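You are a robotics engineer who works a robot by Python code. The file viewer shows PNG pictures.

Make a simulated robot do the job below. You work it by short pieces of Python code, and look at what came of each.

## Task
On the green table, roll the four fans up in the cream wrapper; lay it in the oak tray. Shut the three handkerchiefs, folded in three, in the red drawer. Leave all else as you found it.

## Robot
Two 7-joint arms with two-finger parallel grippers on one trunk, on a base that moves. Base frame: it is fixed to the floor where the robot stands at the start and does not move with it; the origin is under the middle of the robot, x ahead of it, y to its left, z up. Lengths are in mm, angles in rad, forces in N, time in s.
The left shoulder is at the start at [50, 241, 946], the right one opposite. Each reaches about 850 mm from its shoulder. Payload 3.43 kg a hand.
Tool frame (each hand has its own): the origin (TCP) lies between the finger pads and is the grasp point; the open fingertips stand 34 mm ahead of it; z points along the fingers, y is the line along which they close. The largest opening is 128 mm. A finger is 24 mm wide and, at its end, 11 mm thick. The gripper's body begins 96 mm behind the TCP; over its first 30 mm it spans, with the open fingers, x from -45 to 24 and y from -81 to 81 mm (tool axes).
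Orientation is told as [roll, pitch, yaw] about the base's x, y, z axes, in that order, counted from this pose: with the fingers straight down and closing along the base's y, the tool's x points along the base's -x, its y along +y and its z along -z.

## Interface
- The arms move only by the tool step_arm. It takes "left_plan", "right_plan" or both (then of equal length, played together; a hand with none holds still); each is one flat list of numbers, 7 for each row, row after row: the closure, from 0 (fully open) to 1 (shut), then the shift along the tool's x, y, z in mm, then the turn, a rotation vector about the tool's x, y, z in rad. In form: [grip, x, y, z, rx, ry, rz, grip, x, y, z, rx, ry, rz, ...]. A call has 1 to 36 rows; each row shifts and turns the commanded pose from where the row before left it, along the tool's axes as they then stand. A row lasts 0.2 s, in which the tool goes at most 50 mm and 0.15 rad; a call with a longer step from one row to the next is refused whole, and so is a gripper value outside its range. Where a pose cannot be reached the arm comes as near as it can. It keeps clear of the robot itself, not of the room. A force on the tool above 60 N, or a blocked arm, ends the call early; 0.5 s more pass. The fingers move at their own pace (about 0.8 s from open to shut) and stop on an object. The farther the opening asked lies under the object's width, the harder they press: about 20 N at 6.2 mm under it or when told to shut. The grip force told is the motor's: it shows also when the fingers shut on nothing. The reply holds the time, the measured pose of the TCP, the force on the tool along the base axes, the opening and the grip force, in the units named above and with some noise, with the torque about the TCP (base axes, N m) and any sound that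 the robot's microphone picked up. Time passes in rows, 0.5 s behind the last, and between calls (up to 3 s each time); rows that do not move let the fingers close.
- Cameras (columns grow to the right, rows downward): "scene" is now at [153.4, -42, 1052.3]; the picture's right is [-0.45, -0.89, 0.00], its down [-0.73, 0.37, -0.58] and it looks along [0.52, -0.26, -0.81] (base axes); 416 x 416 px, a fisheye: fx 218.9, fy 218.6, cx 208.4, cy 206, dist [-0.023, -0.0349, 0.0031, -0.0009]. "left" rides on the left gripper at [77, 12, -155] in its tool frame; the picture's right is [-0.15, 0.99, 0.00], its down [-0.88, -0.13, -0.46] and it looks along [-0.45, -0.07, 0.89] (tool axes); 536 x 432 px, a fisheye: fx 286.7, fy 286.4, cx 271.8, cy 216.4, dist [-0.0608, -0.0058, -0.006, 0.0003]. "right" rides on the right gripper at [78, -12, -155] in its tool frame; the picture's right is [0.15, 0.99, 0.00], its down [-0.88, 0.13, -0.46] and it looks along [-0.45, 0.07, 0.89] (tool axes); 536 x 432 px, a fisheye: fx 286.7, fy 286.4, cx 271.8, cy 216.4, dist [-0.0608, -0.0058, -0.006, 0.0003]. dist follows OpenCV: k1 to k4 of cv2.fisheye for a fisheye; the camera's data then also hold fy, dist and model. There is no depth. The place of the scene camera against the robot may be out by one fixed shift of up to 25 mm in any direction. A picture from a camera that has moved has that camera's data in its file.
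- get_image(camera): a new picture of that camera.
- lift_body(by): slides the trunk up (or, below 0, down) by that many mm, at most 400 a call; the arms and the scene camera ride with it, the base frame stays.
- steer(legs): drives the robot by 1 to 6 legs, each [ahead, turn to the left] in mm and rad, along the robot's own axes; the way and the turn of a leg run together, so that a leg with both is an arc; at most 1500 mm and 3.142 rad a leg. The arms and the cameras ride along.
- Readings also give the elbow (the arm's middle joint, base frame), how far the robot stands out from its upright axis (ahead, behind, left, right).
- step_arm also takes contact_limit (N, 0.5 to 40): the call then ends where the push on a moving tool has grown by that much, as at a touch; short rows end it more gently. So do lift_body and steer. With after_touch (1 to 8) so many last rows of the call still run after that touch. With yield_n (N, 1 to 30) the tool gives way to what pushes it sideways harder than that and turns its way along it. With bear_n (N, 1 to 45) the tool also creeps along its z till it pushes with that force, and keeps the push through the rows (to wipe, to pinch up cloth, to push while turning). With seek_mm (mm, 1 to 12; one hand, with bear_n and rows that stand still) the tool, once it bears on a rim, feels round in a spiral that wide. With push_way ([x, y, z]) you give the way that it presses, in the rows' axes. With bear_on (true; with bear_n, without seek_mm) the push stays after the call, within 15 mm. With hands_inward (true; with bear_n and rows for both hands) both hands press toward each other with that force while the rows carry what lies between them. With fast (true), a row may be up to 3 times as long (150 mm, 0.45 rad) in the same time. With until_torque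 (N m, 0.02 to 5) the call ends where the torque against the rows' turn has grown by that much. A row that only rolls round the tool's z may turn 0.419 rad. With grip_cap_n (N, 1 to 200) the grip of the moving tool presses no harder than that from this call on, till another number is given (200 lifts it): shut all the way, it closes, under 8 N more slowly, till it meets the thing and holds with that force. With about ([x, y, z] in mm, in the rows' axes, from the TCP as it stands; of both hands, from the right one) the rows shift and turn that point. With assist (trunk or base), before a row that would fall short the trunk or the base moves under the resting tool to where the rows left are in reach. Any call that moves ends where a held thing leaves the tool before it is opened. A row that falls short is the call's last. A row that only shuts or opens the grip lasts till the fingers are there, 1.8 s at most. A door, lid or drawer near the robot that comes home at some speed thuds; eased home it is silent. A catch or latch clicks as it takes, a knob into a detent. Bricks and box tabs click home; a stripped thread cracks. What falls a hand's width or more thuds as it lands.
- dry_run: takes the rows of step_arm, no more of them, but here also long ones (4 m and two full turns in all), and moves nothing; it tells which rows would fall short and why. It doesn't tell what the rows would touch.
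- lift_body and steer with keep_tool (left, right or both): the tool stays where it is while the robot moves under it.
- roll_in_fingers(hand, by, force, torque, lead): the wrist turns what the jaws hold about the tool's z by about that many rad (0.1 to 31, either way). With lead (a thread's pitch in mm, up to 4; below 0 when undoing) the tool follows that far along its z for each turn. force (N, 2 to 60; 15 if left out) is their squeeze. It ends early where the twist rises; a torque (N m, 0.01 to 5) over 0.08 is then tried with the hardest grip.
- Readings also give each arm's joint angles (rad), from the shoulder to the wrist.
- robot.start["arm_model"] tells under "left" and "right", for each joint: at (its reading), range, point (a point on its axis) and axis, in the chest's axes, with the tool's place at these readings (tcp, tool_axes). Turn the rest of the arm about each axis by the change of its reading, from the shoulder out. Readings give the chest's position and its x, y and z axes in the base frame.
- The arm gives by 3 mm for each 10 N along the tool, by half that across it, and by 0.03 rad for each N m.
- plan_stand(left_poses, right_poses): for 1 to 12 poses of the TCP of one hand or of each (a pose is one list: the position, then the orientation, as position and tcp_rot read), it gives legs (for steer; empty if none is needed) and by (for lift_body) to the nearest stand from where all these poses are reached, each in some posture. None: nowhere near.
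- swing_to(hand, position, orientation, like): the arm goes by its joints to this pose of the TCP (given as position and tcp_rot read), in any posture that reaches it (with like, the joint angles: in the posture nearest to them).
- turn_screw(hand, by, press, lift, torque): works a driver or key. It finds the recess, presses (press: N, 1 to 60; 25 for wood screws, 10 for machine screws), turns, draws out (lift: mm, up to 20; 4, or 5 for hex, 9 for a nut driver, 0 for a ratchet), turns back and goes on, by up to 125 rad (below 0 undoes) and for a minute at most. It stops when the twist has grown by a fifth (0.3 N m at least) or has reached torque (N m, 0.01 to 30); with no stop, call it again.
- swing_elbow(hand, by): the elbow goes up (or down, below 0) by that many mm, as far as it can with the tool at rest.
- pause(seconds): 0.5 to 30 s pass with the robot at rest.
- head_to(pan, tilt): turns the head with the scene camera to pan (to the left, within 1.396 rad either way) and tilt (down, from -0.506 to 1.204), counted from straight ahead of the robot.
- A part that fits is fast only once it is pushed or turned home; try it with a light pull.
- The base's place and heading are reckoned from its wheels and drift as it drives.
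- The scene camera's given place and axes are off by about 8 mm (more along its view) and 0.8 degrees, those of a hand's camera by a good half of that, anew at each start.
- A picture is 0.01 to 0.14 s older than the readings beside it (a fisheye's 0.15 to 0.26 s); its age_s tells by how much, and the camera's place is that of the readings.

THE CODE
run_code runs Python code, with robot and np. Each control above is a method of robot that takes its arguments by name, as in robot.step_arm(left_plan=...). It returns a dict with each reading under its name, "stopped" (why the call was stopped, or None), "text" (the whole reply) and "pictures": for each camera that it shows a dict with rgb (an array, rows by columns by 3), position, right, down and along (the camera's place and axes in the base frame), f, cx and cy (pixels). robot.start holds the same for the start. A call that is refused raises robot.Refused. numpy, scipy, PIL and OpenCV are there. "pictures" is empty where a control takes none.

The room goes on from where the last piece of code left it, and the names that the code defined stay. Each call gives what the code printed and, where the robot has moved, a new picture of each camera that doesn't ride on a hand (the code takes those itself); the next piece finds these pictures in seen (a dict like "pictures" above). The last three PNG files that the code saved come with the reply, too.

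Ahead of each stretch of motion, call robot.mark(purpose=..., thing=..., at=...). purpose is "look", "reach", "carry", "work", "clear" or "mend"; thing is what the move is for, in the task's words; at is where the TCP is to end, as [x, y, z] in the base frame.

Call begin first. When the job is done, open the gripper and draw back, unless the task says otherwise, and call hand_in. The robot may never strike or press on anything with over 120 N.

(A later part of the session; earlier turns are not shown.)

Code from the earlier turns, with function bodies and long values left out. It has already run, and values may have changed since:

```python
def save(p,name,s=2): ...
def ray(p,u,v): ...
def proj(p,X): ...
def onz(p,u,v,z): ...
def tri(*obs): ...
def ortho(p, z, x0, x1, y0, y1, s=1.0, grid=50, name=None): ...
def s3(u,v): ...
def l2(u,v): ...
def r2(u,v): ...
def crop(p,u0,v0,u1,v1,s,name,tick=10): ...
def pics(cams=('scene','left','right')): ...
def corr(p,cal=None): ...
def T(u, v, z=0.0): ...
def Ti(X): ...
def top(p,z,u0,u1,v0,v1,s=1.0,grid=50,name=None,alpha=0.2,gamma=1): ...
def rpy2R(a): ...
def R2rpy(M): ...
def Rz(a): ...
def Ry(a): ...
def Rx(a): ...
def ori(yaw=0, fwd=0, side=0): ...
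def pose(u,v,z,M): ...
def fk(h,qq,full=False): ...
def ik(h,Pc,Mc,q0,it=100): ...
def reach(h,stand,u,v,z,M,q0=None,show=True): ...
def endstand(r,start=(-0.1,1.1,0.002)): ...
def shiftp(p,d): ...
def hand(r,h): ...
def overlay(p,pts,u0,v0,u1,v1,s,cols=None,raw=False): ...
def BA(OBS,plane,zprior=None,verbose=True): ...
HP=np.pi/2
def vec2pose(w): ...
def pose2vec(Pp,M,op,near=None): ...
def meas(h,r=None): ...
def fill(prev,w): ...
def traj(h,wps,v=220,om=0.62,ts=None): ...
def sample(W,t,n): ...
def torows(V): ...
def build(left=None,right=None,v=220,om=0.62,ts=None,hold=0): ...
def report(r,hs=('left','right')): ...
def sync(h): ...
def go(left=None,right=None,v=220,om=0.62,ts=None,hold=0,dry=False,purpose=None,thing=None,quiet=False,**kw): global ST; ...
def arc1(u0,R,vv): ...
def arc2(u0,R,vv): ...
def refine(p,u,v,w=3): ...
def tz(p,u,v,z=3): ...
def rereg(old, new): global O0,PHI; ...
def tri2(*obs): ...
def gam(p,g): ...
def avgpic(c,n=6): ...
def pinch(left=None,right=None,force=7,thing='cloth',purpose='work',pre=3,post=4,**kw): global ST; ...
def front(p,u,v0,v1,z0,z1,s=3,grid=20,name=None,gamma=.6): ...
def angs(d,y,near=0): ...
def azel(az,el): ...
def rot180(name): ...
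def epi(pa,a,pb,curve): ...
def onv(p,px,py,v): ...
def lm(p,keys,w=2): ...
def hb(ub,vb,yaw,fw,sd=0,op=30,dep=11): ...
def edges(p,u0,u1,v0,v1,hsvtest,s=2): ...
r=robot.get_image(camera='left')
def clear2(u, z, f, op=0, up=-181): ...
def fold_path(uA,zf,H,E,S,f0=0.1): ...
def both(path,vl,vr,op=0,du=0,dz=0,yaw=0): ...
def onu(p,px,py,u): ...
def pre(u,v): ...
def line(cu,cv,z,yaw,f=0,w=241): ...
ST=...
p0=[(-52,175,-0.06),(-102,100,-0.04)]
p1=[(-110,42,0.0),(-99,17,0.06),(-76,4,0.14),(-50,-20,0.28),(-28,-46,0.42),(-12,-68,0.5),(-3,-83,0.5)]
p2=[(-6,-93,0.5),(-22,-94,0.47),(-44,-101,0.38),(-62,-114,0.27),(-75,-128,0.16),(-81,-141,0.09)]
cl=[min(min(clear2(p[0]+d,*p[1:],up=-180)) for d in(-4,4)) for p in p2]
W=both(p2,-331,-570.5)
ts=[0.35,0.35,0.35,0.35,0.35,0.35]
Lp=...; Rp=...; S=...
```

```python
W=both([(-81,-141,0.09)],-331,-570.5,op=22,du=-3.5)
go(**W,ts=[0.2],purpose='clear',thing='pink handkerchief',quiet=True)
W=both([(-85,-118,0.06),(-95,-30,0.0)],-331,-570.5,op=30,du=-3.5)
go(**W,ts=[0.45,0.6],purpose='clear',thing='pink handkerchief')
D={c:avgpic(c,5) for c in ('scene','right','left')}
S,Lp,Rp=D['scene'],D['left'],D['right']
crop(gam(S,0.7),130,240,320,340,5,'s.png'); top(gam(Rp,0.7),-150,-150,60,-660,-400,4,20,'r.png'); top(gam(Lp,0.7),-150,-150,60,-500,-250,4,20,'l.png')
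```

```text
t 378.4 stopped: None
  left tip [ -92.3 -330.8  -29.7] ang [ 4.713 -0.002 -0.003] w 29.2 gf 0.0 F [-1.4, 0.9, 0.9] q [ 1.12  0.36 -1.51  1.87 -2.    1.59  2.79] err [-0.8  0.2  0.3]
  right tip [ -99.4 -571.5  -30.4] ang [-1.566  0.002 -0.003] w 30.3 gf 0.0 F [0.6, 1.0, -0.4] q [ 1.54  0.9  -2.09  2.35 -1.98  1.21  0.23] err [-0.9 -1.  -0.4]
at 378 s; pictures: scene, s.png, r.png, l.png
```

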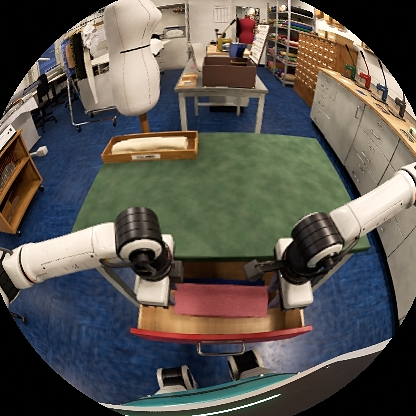

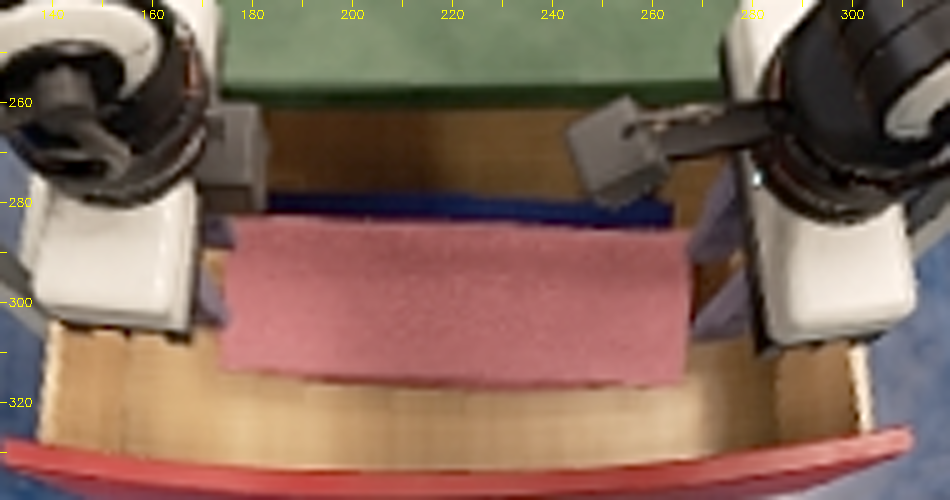

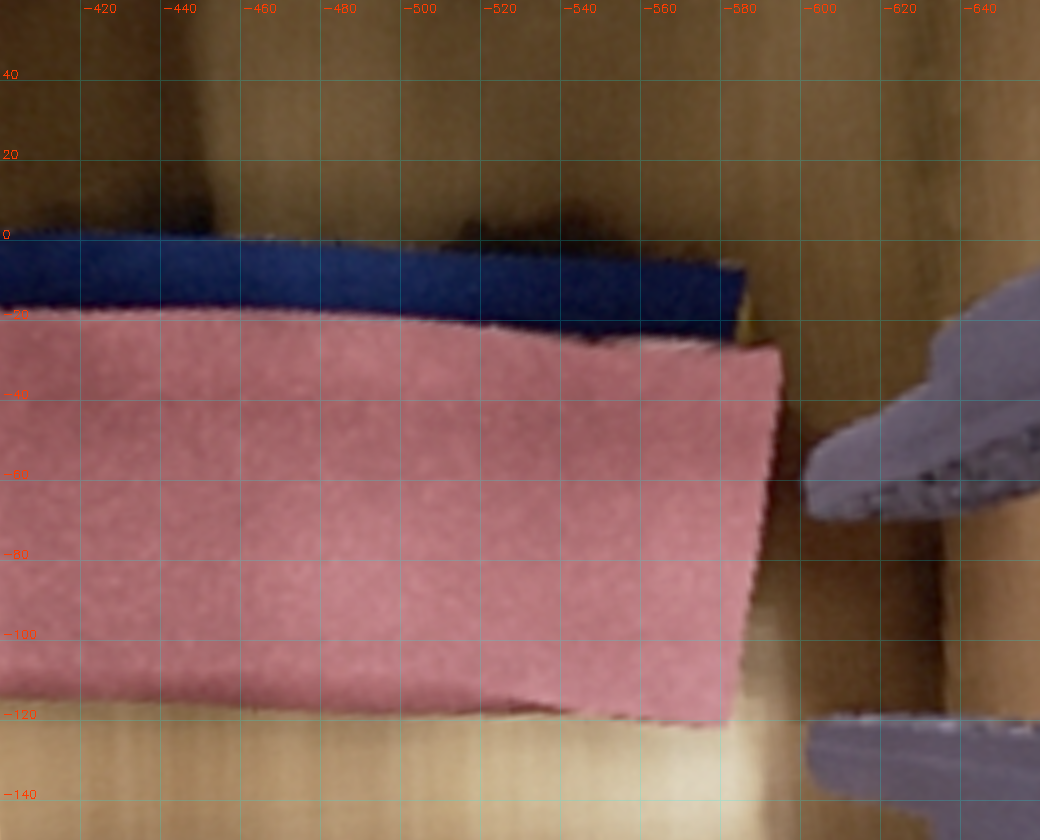

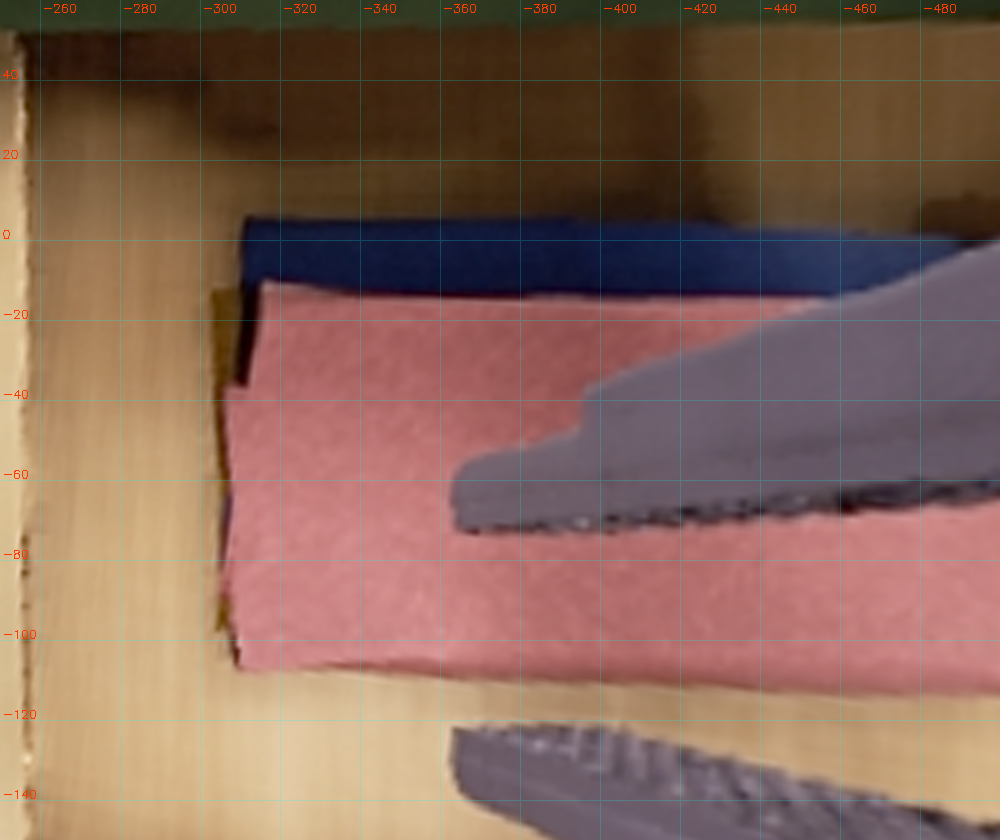

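```python
D2={c:avgpic(c,10) for c in ('scene','right','left')}
S2,L2,R2=D2['scene'],D2['left'],D2['right']
crop(gam(L2,0.7),235,105,365,190,9,'l.png'); crop(gam(R2,0.7),225,0,385,200,5,'r.png'); crop(gam(S2,0.7),160,270,280,325,9,'s.png')
```

```text
at 378 s; pictures: l.png, r.png, s.png
```

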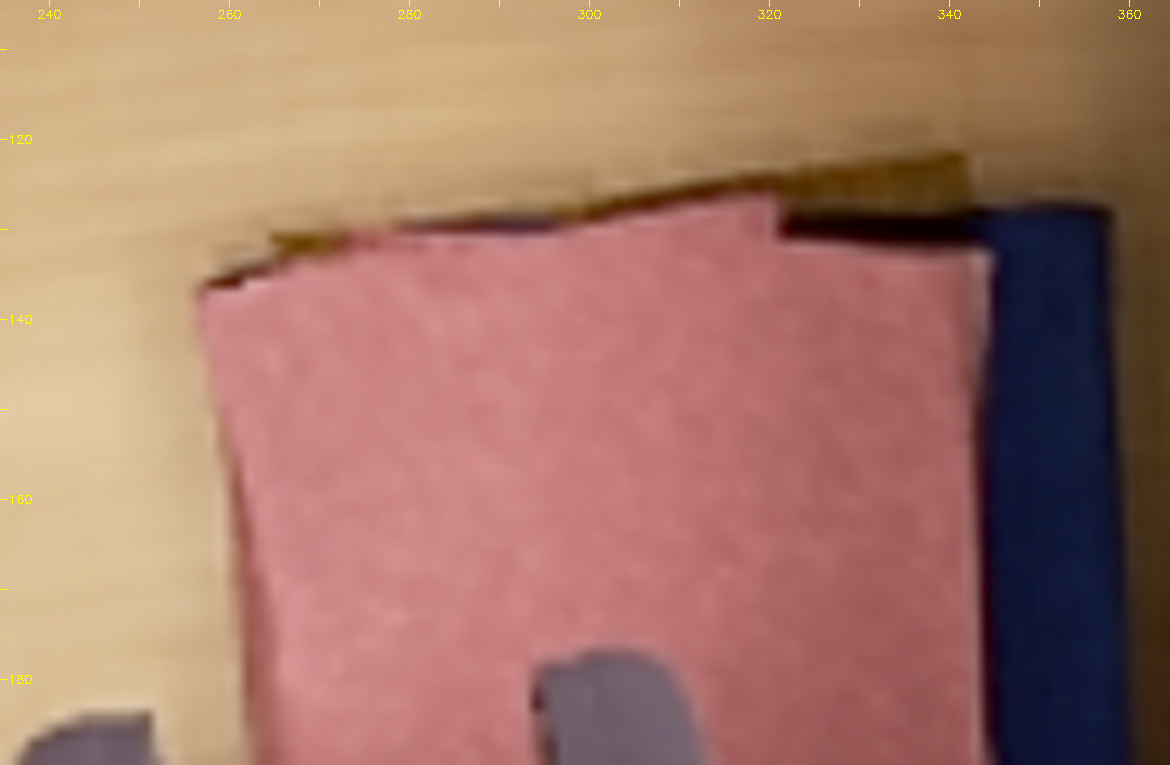

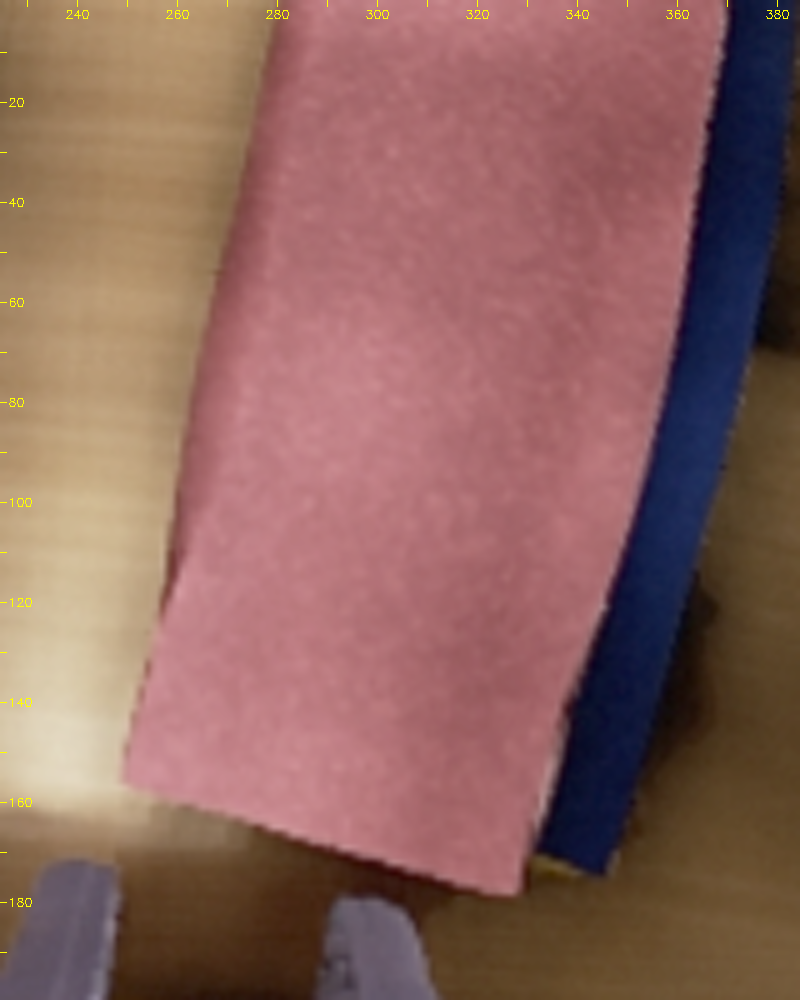

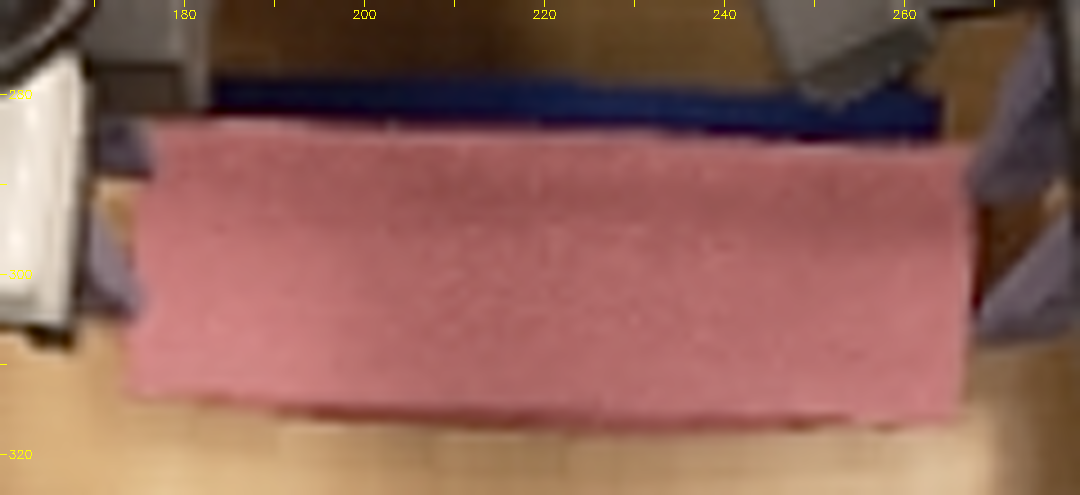

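```python
sync('left');sync('right')
R1=[[-135,-555,-8,-HP,-0.1,0.02,10],[-205,-530,-10,-HP,-0.25,0.04,0],[-228,-520,-35,-HP,-0.25,0.03,0],[-226,-520,-68,-HP,-0.2,0.0,0]]
L1=[[-96,-322,10,3*HP,0,0,36],[-108,-285,55,3*HP-0.05,0,-0.05,46],[-120,-240,85,3*HP-0.1,0,-0.1,56],[-125,-215,95,3*HP-0.12,0,-0.12,60]]
R2=[[-195,-520,-70,-HP,-0.05,0,0],[-110,-520,-71,-HP,0.22,0,0],[-24,-520,-72,-HP,0.48,0,0]]
print(go(left=L1,right=R1,ts=[0.45,0.5,0.4,0.4],dry=True))
print(go(right=R1+R2+[[0,-520,-72,-HP,0.5,0,0]],ts=[0.45,0.5,0.4,0.4,0.6,1.0,1.1,0.4],dry=True))
print([clear2(w[0],w[2],w[4],up=-1000)[0] for w in R2+[[-4,0,-72,0,0.5]]])
```

```text
9 rows; every row is in reach
True
25 rows; every row is in reach
True
[np.float64(120.3), np.float64(92.1), np.float64(28.0), np.float64(9.0)]
at 378 s; pictures: scene
```

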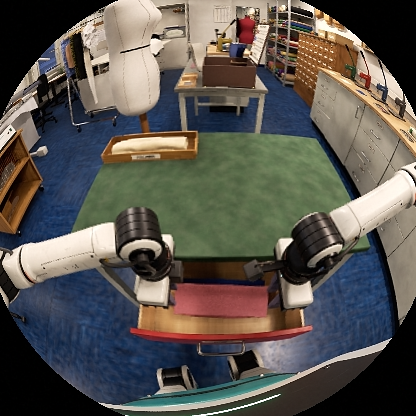

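```python
R1=[[-135,-555,-6,-HP,-0.1,0.02,10],[-208,-530,-7,-HP,-0.25,0.04,0],[-229,-520,-31,-HP,-0.25,0.03,0],[-226,-520,-68,-HP,-0.2,0.0,0]]
ts=[0.45,0.55,0.4,0.4]
if go(left=L1,right=R1,ts=ts,dry=True):
    go(left=L1,right=R1,ts=ts,purpose='reach',thing='red drawer')
    D={c:avgpic(c,5) for c in ('scene','right','left')}
    crop(gam(D['scene'],0.7),120,240,320,360,5,'s.png'); save(gam(D['left'],0.7),'l.png',2); save(gam(D['right'],0.7),'r.png',2)
```

```text
9 rows; every row is in reach
t 380.7 stopped: None
  left tip [-125.  -216.2   95.1] ang [ 4.594 -0.    -0.121] w 60.2 gf 0.0 F [-0.6, -2.5, 2.1] q [ 1.24  0.84 -1.22  2.16 -1.63  1.68  2.47] err [ 0.  -1.2  0.1]
  right tip [-225.4 -519.5  -67.7] ang [-1.571 -0.206  0.005] w 0.0 gf 16.0 F [-0.5, -0.2, 1.6] q [ 1.33  0.61 -2.09  2.34 -2.01  1.16  0.52] err [0.6 0.5 0.3]
at 381 s; pictures: scene, s.png, l.png, r.png
```

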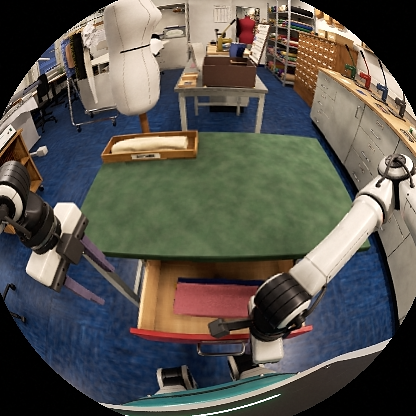

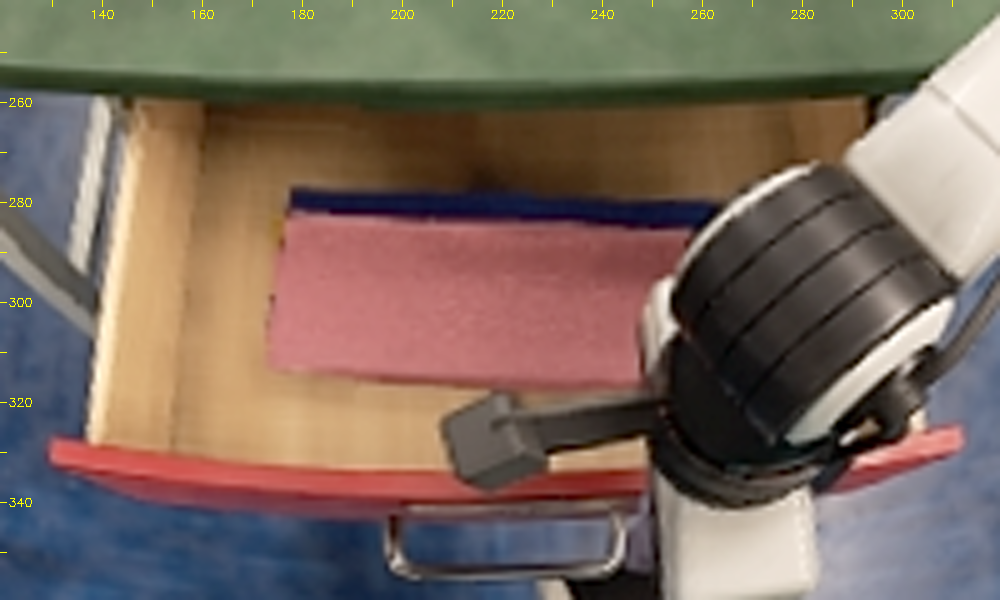

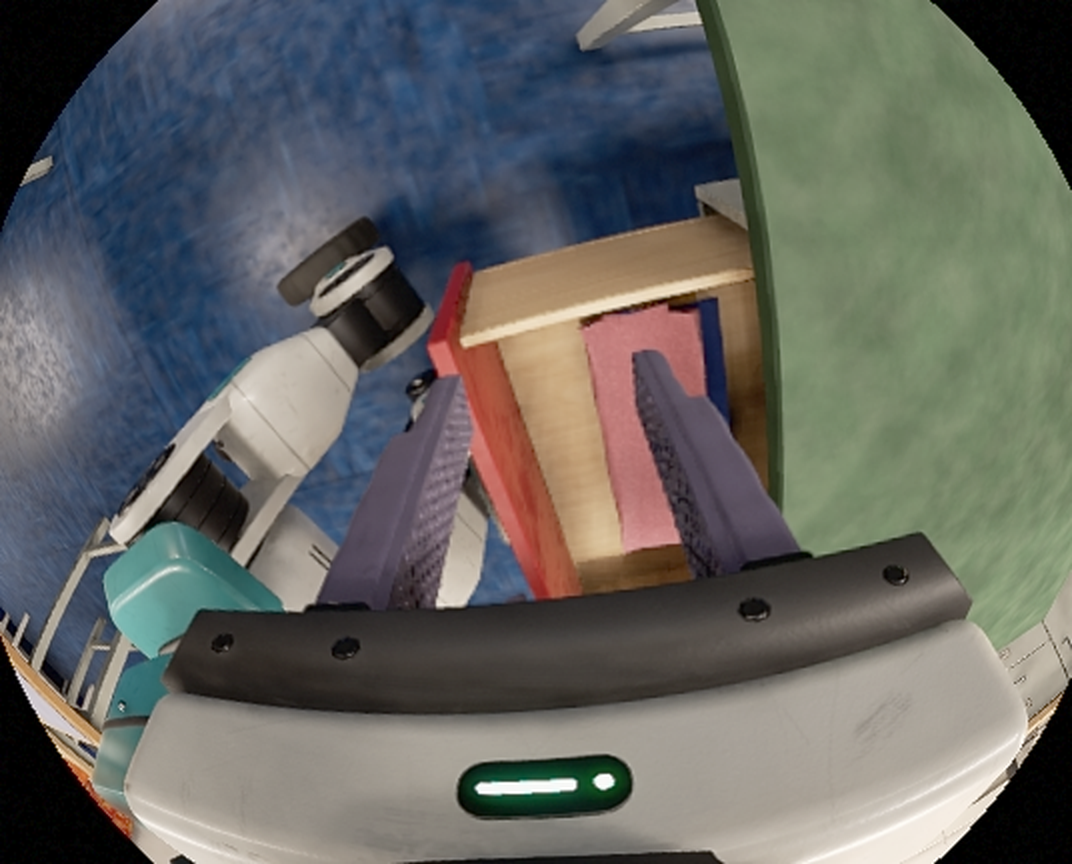

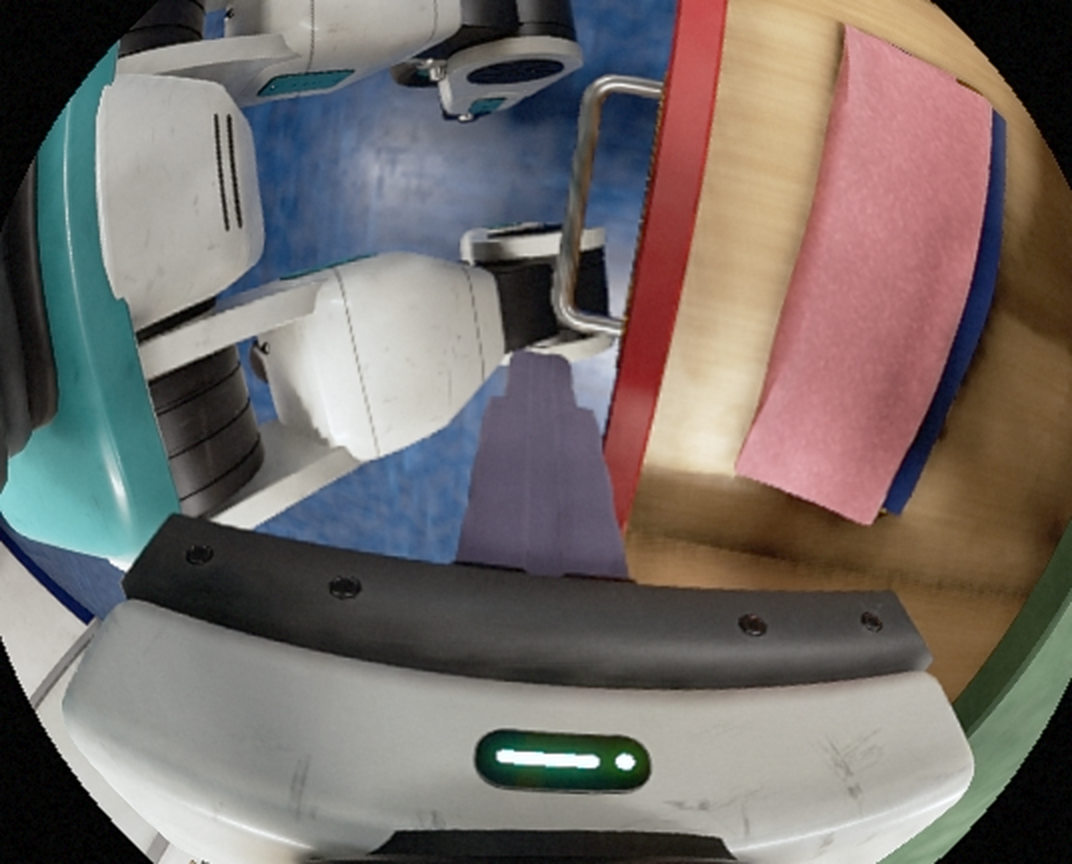

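```python
R3=D['right']
print('near R',tri2((R2,248.5,156.5),(R3,367,235)),'far R',tri2((R2,328.5,179),(R3,436,262.5)),'near L',tri2((L2,256,137),(R3,422,13)),'far L',tri2((L2,344.5,132.5),(R3,495.5,50)))
R2w=[[-200,-520,-70,-HP,-0.06,0,0],[-112,-520,-71,-HP,0.22,0,0],[-24,-520,-72,-HP,0.5,0,0]]
go(right=R2w,ts=[0.7,1.1,1.3],purpose='work',thing='red drawer')
r=go(right=[[3,-520,-72,-HP,0.5,0,0]],ts=[1.8],purpose='work',thing='red drawer',contact_limit=9)
print(r['stopped']); print([l for l in r['text'].split('\n') if 'sound' in l.lower() or 'heard' in l.lower()])
D={c:avgpic(c,4) for c in ('scene','right','left')}
save(gam(D['left'],0.7),'l.png',2); save(gam(D['right'],0.7),'r.png',2)
```

```text
Traceback (most recent call last):
  File "code160", line 3, in <module>
    print('near R',tri2((R2,248.5,156.5),(R3,367,235)),'far R',tri2((R2,328.5,179),(R3,436,262.5)),'near L',tri2((L2,256,137),(R3,422,13)),'far L',tri2((L2,344.5,132.5),(R3,495.5,50)))
                   ~~~~^^^^^^^^^^^^^^^^^^^^^^^^^^^^^^^
  File "code48", line 3, in tri2
    X,e=tri(*[(corr(p),u,v) for p,u,v in obs]); return Ti(X).round(1),e
               ~~~~^^^
  File "code7", line 13, in corr
    v=(cal or CAL)[p['cam']]
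                   ~^^^^^^^
TypeError: list indices must be integers or slices, not str
at 381 s; pictures: none, as the robot has not moved
```

```python
Ra,La=D2['right'],D2['left']
print('near R',tri2((Ra,248.5,156.5),(R3,367,235)),'far R',tri2((Ra,328.5,179),(R3,436,262.5)),'near L',tri2((La,256,137),(R3,422,13)),'far L',tri2((La,344.5,132.5),(R3,495.5,50)))
R2w=[[-200,-520,-70,-HP,-0.06,0,0],[-112,-520,-71,-HP,0.22,0,0],[-24,-520,-72,-HP,0.5,0,0]]
go(right=R2w,ts=[0.7,1.1,1.3],purpose='work',thing='red drawer')
r=go(right=[[3,-520,-72,-HP,0.5,0,0]],ts=[1.8],purpose='work',thing='red drawer',contact_limit=9)
print(r['stopped']); print([l for l in r['text'].split('\n') if 'sound' in l.lower() or 'heard' in l.lower()])
D={c:avgpic(c,4) for c in ('scene','right','left')}
save(gam(D['left'],0.7),'l.png',2); save(gam(D['right'],0.7),'r.png',2)
```

```text
near R (array([-122.1, -586.8, -167.2]), [0.5, 0.5]) far R (array([ -24.5, -597.2, -157. ]), [0.1, 0.1]) near L (array([-110.1, -315.3, -178.4]), [0.3, 0.3]) far L (array([  -7.9, -318.2, -167. ]), [1.8, 1.8])
t 384.3 stopped: None
  right tip [ -27.2 -518.8  -73.5] ang [-1.567  0.487  0.012] w 0.0 gf 15.6 F [-5.9, 3.6, -1.2] q [ 1.39  0.56 -2.23  2.23 -2.63  1.41  0.71] err [-3.2  1.2 -1.5]
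t 386.4 stopped: None
  right tip [  -2.3 -518.5  -73.4] ang [-1.567  0.485  0.012] w 0.0 gf 15.9 F [-8.0, 3.8, -0.4] q [ 1.42  0.58 -2.22  2.18 -2.6   1.34  0.65] err [-5.3  1.5 -1.4]
  > heard: thud
None
['heard: thud']
at 386 s; pictures: scene, l.png, r.png
```

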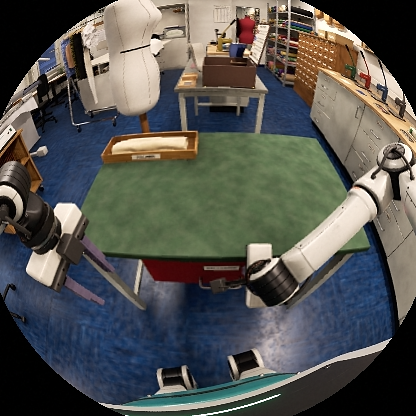

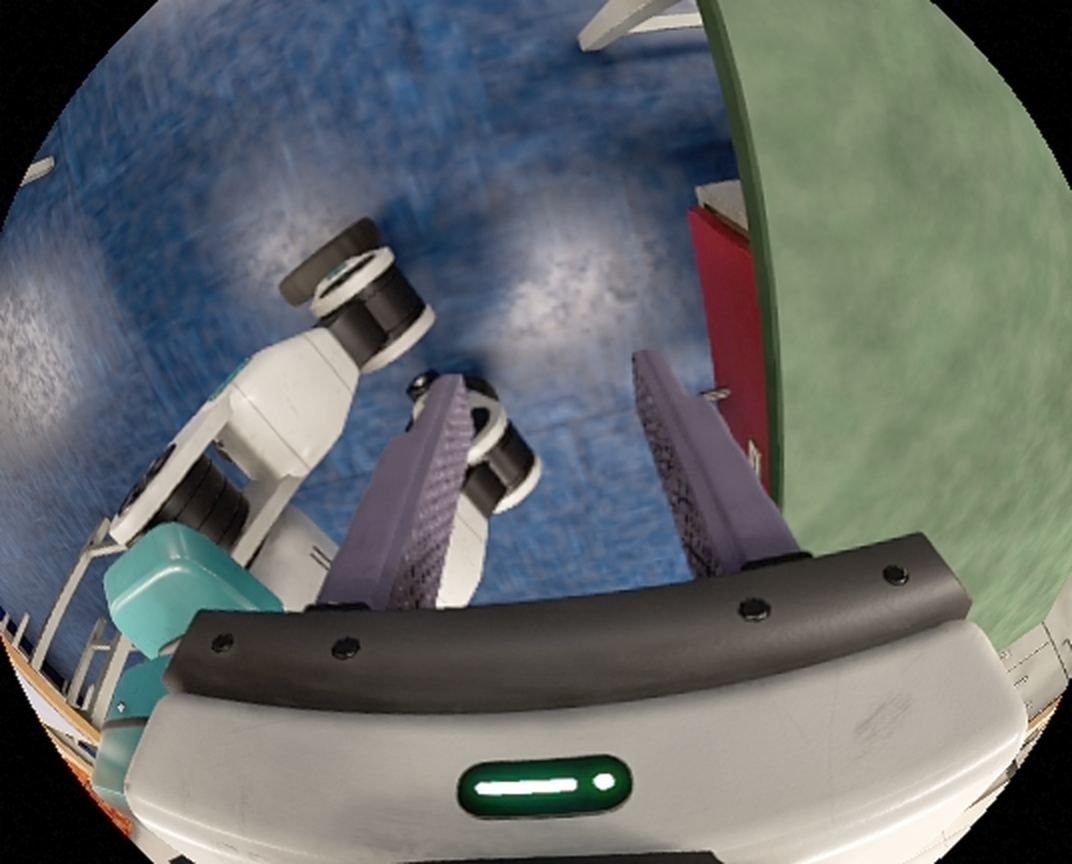

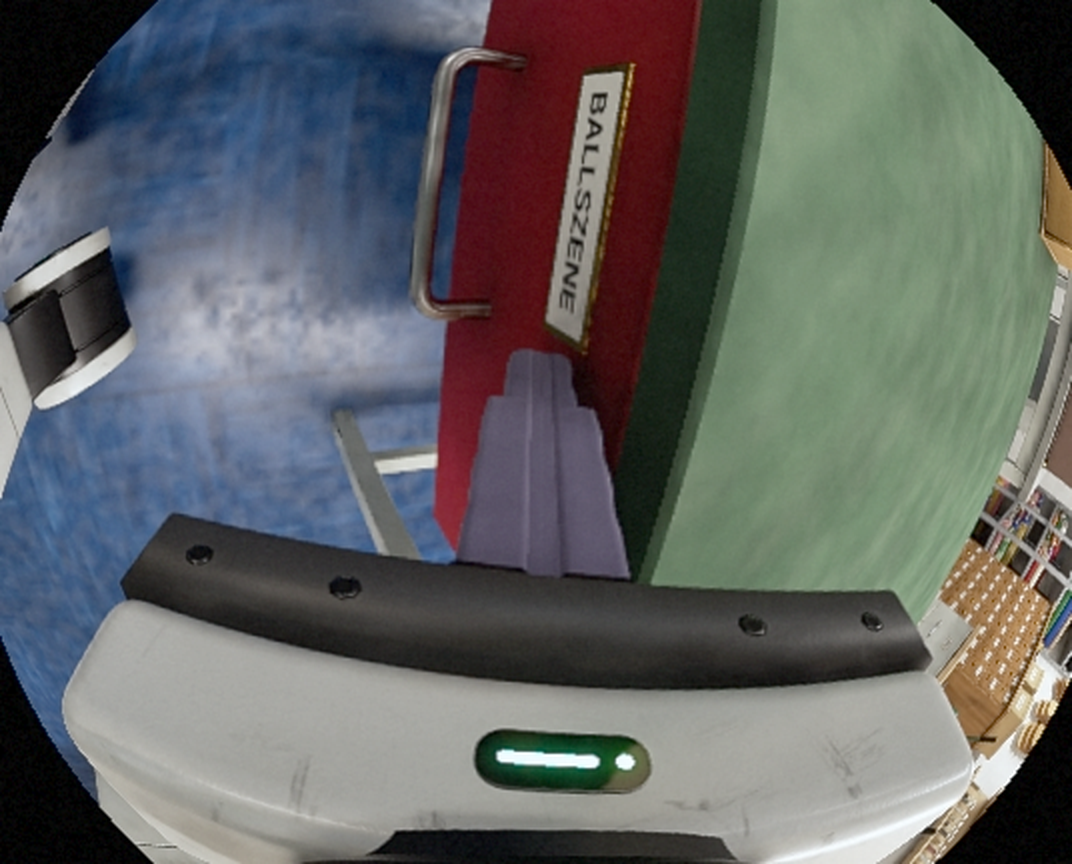

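```python
Rp=D['right']
print('posts now',tz(Rp,262.5,31,-143.5),tz(Rp,245.5,155,-143.5),'(at first: u 4.6..6.1)')
print('front BL',tri2((D['left'],344,104.5),(D['scene'],153.5,281)))
sync('right')
R=[[-45,-528,-55,-HP,0.38,0,20],[-85,-570,15,-HP,0.1,0.03,50],[-95,-625,90,-HP,-0.03,0.1,64]]
ts=[0.5,0.7,0.7]
if go(right=R,ts=ts,dry=True):
    go(right=R,ts=ts,purpose='clear',thing='red drawer')
D={c:avgpic(c,8) for c in ('scene','right','left')}
save(D['scene'],'s.png',2); crop(gam(D['scene'],0.9),90,120,210,175,9,'c.png'); save(gam(D['right'],0.7),'r.png',2)
```

```text
posts now [   7.08591026 -392.2763868  -143.5       ] [   8.8919827  -512.25271204 -143.5       ] (at first: u 4.6..6.1)
front BL (array([   0.5, -234.4, -191.3]), [1.5, 1.5])
10 rows; every row is in reach
t 388.9 stopped: None
  right tip [ -93.2 -624.    91.2] ang [-1.583 -0.013  0.1  ] w 62.2 gf 0.0 F [1.1, 1.1, 0.5] q [ 1.94  1.35 -2.01  2.51 -1.56  1.36 -0.14] err [1.8 1.  1.2]
at 389 s; pictures: scene, s.png, c.png, r.png
```

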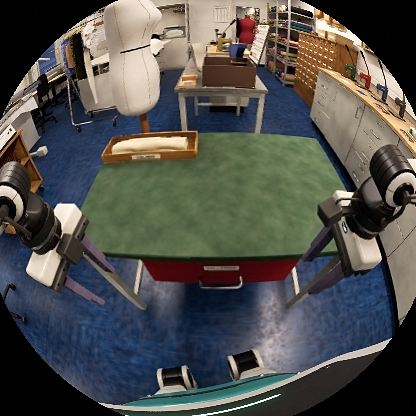

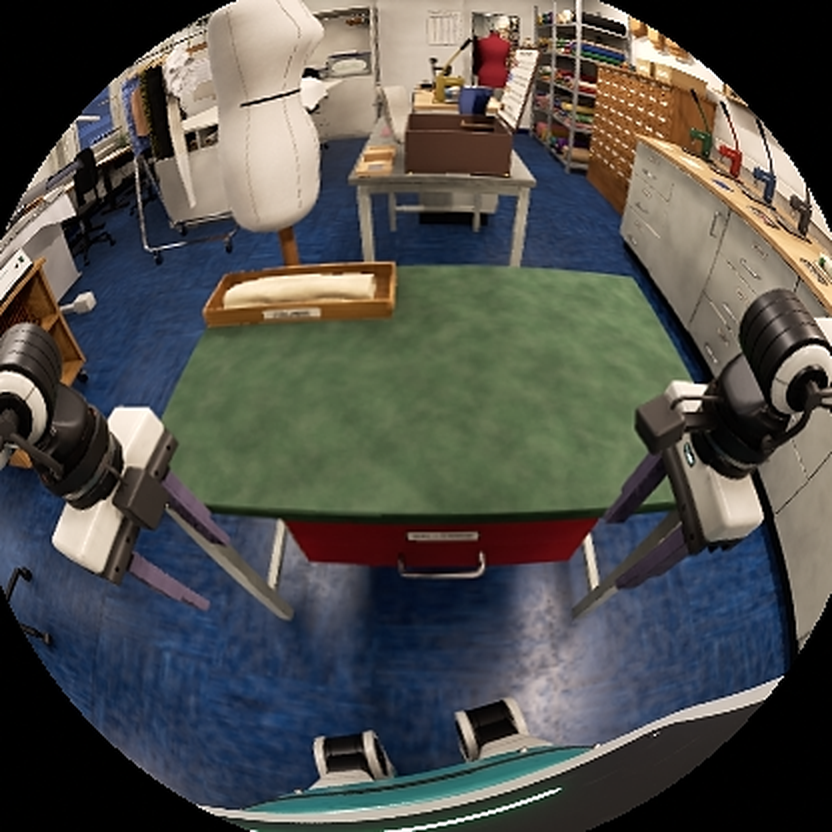

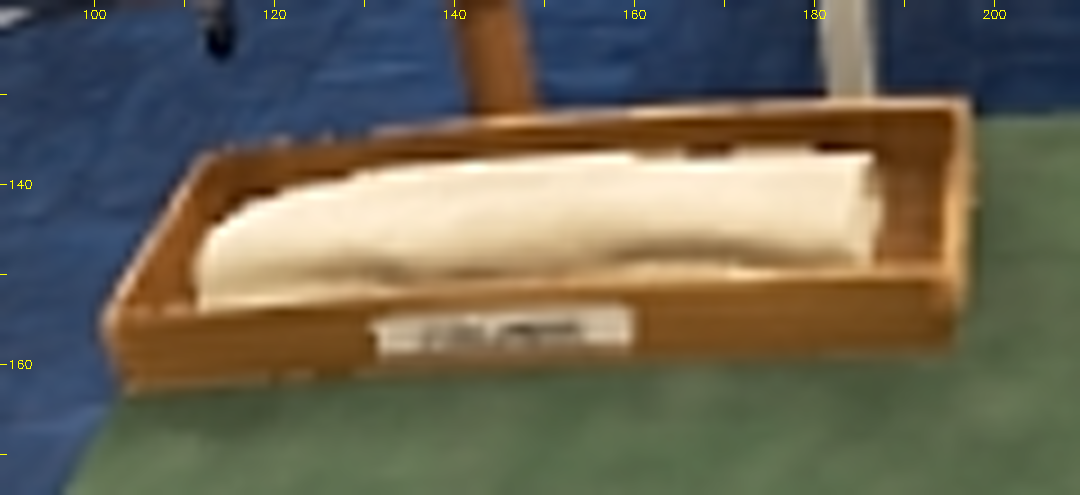

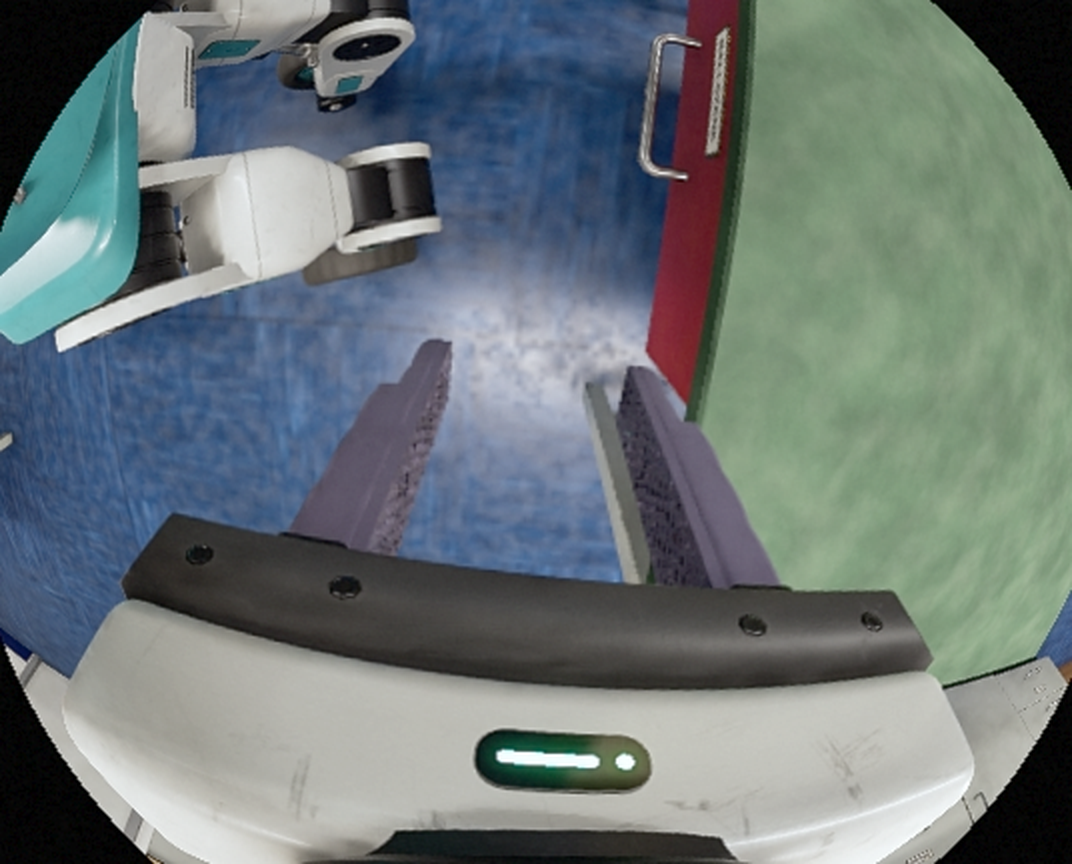

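```python
print('posts',tz(D['right'],350,22.5,-143.5),tz(D['right'],343,88.5,-143.5))
print('front BL',tri2((D['left'],344,104.5),(D['scene'],153.5,281)),'(at first 0.4)')
crop(gam(D['left'],0.7),325,75,400,150,10,'l.png')
report(ST)
```

```text
posts [   3.08643863 -395.57490131 -143.5       ] [   4.55061679 -514.05097508 -143.5       ]
front BL (array([   0.7, -234.3, -191.2]), [1.3, 1.3]) (at first 0.4)
t 388.9 stopped: None
  left tip [-125.  -215.8   94.8] ang [ 4.594 -0.002 -0.12 ] w 60.2 gf 0.0 F [-0.9, -0.6, 2.2] q [ 1.24  0.84 -1.22  2.16 -1.64  1.68  2.47] err [ 0.  -0.8 -0.2]
  right tip [ -93.2 -624.    91.2] ang [-1.583 -0.013  0.1  ] w 62.2 gf 0.0 F [1.1, 1.1, 0.5] q [ 1.94  1.35 -2.01  2.51 -1.56  1.36 -0.14] err [1.8 1.  1.2]
at 389 s; pictures: l.png
```

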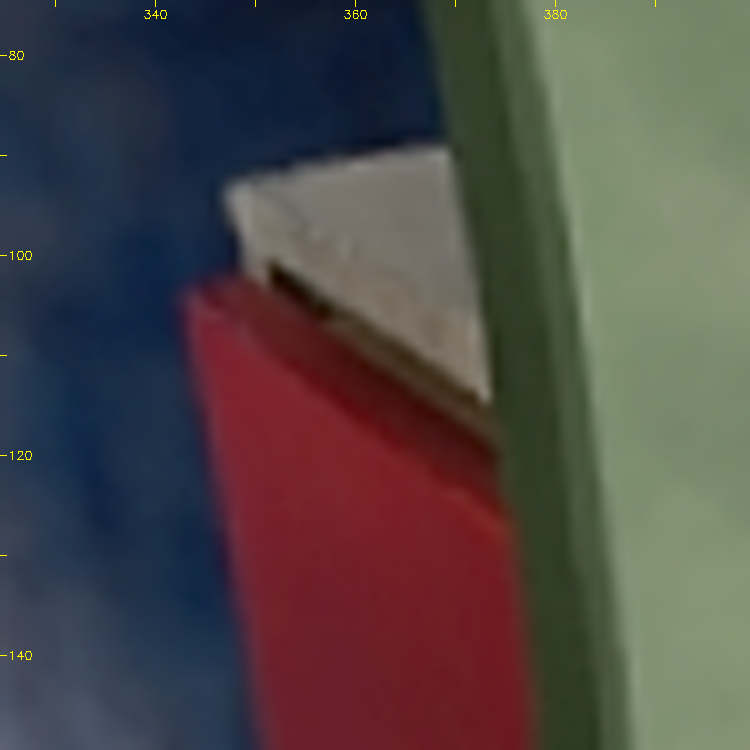

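Request:
hand_in()

```text
Handed in.
```

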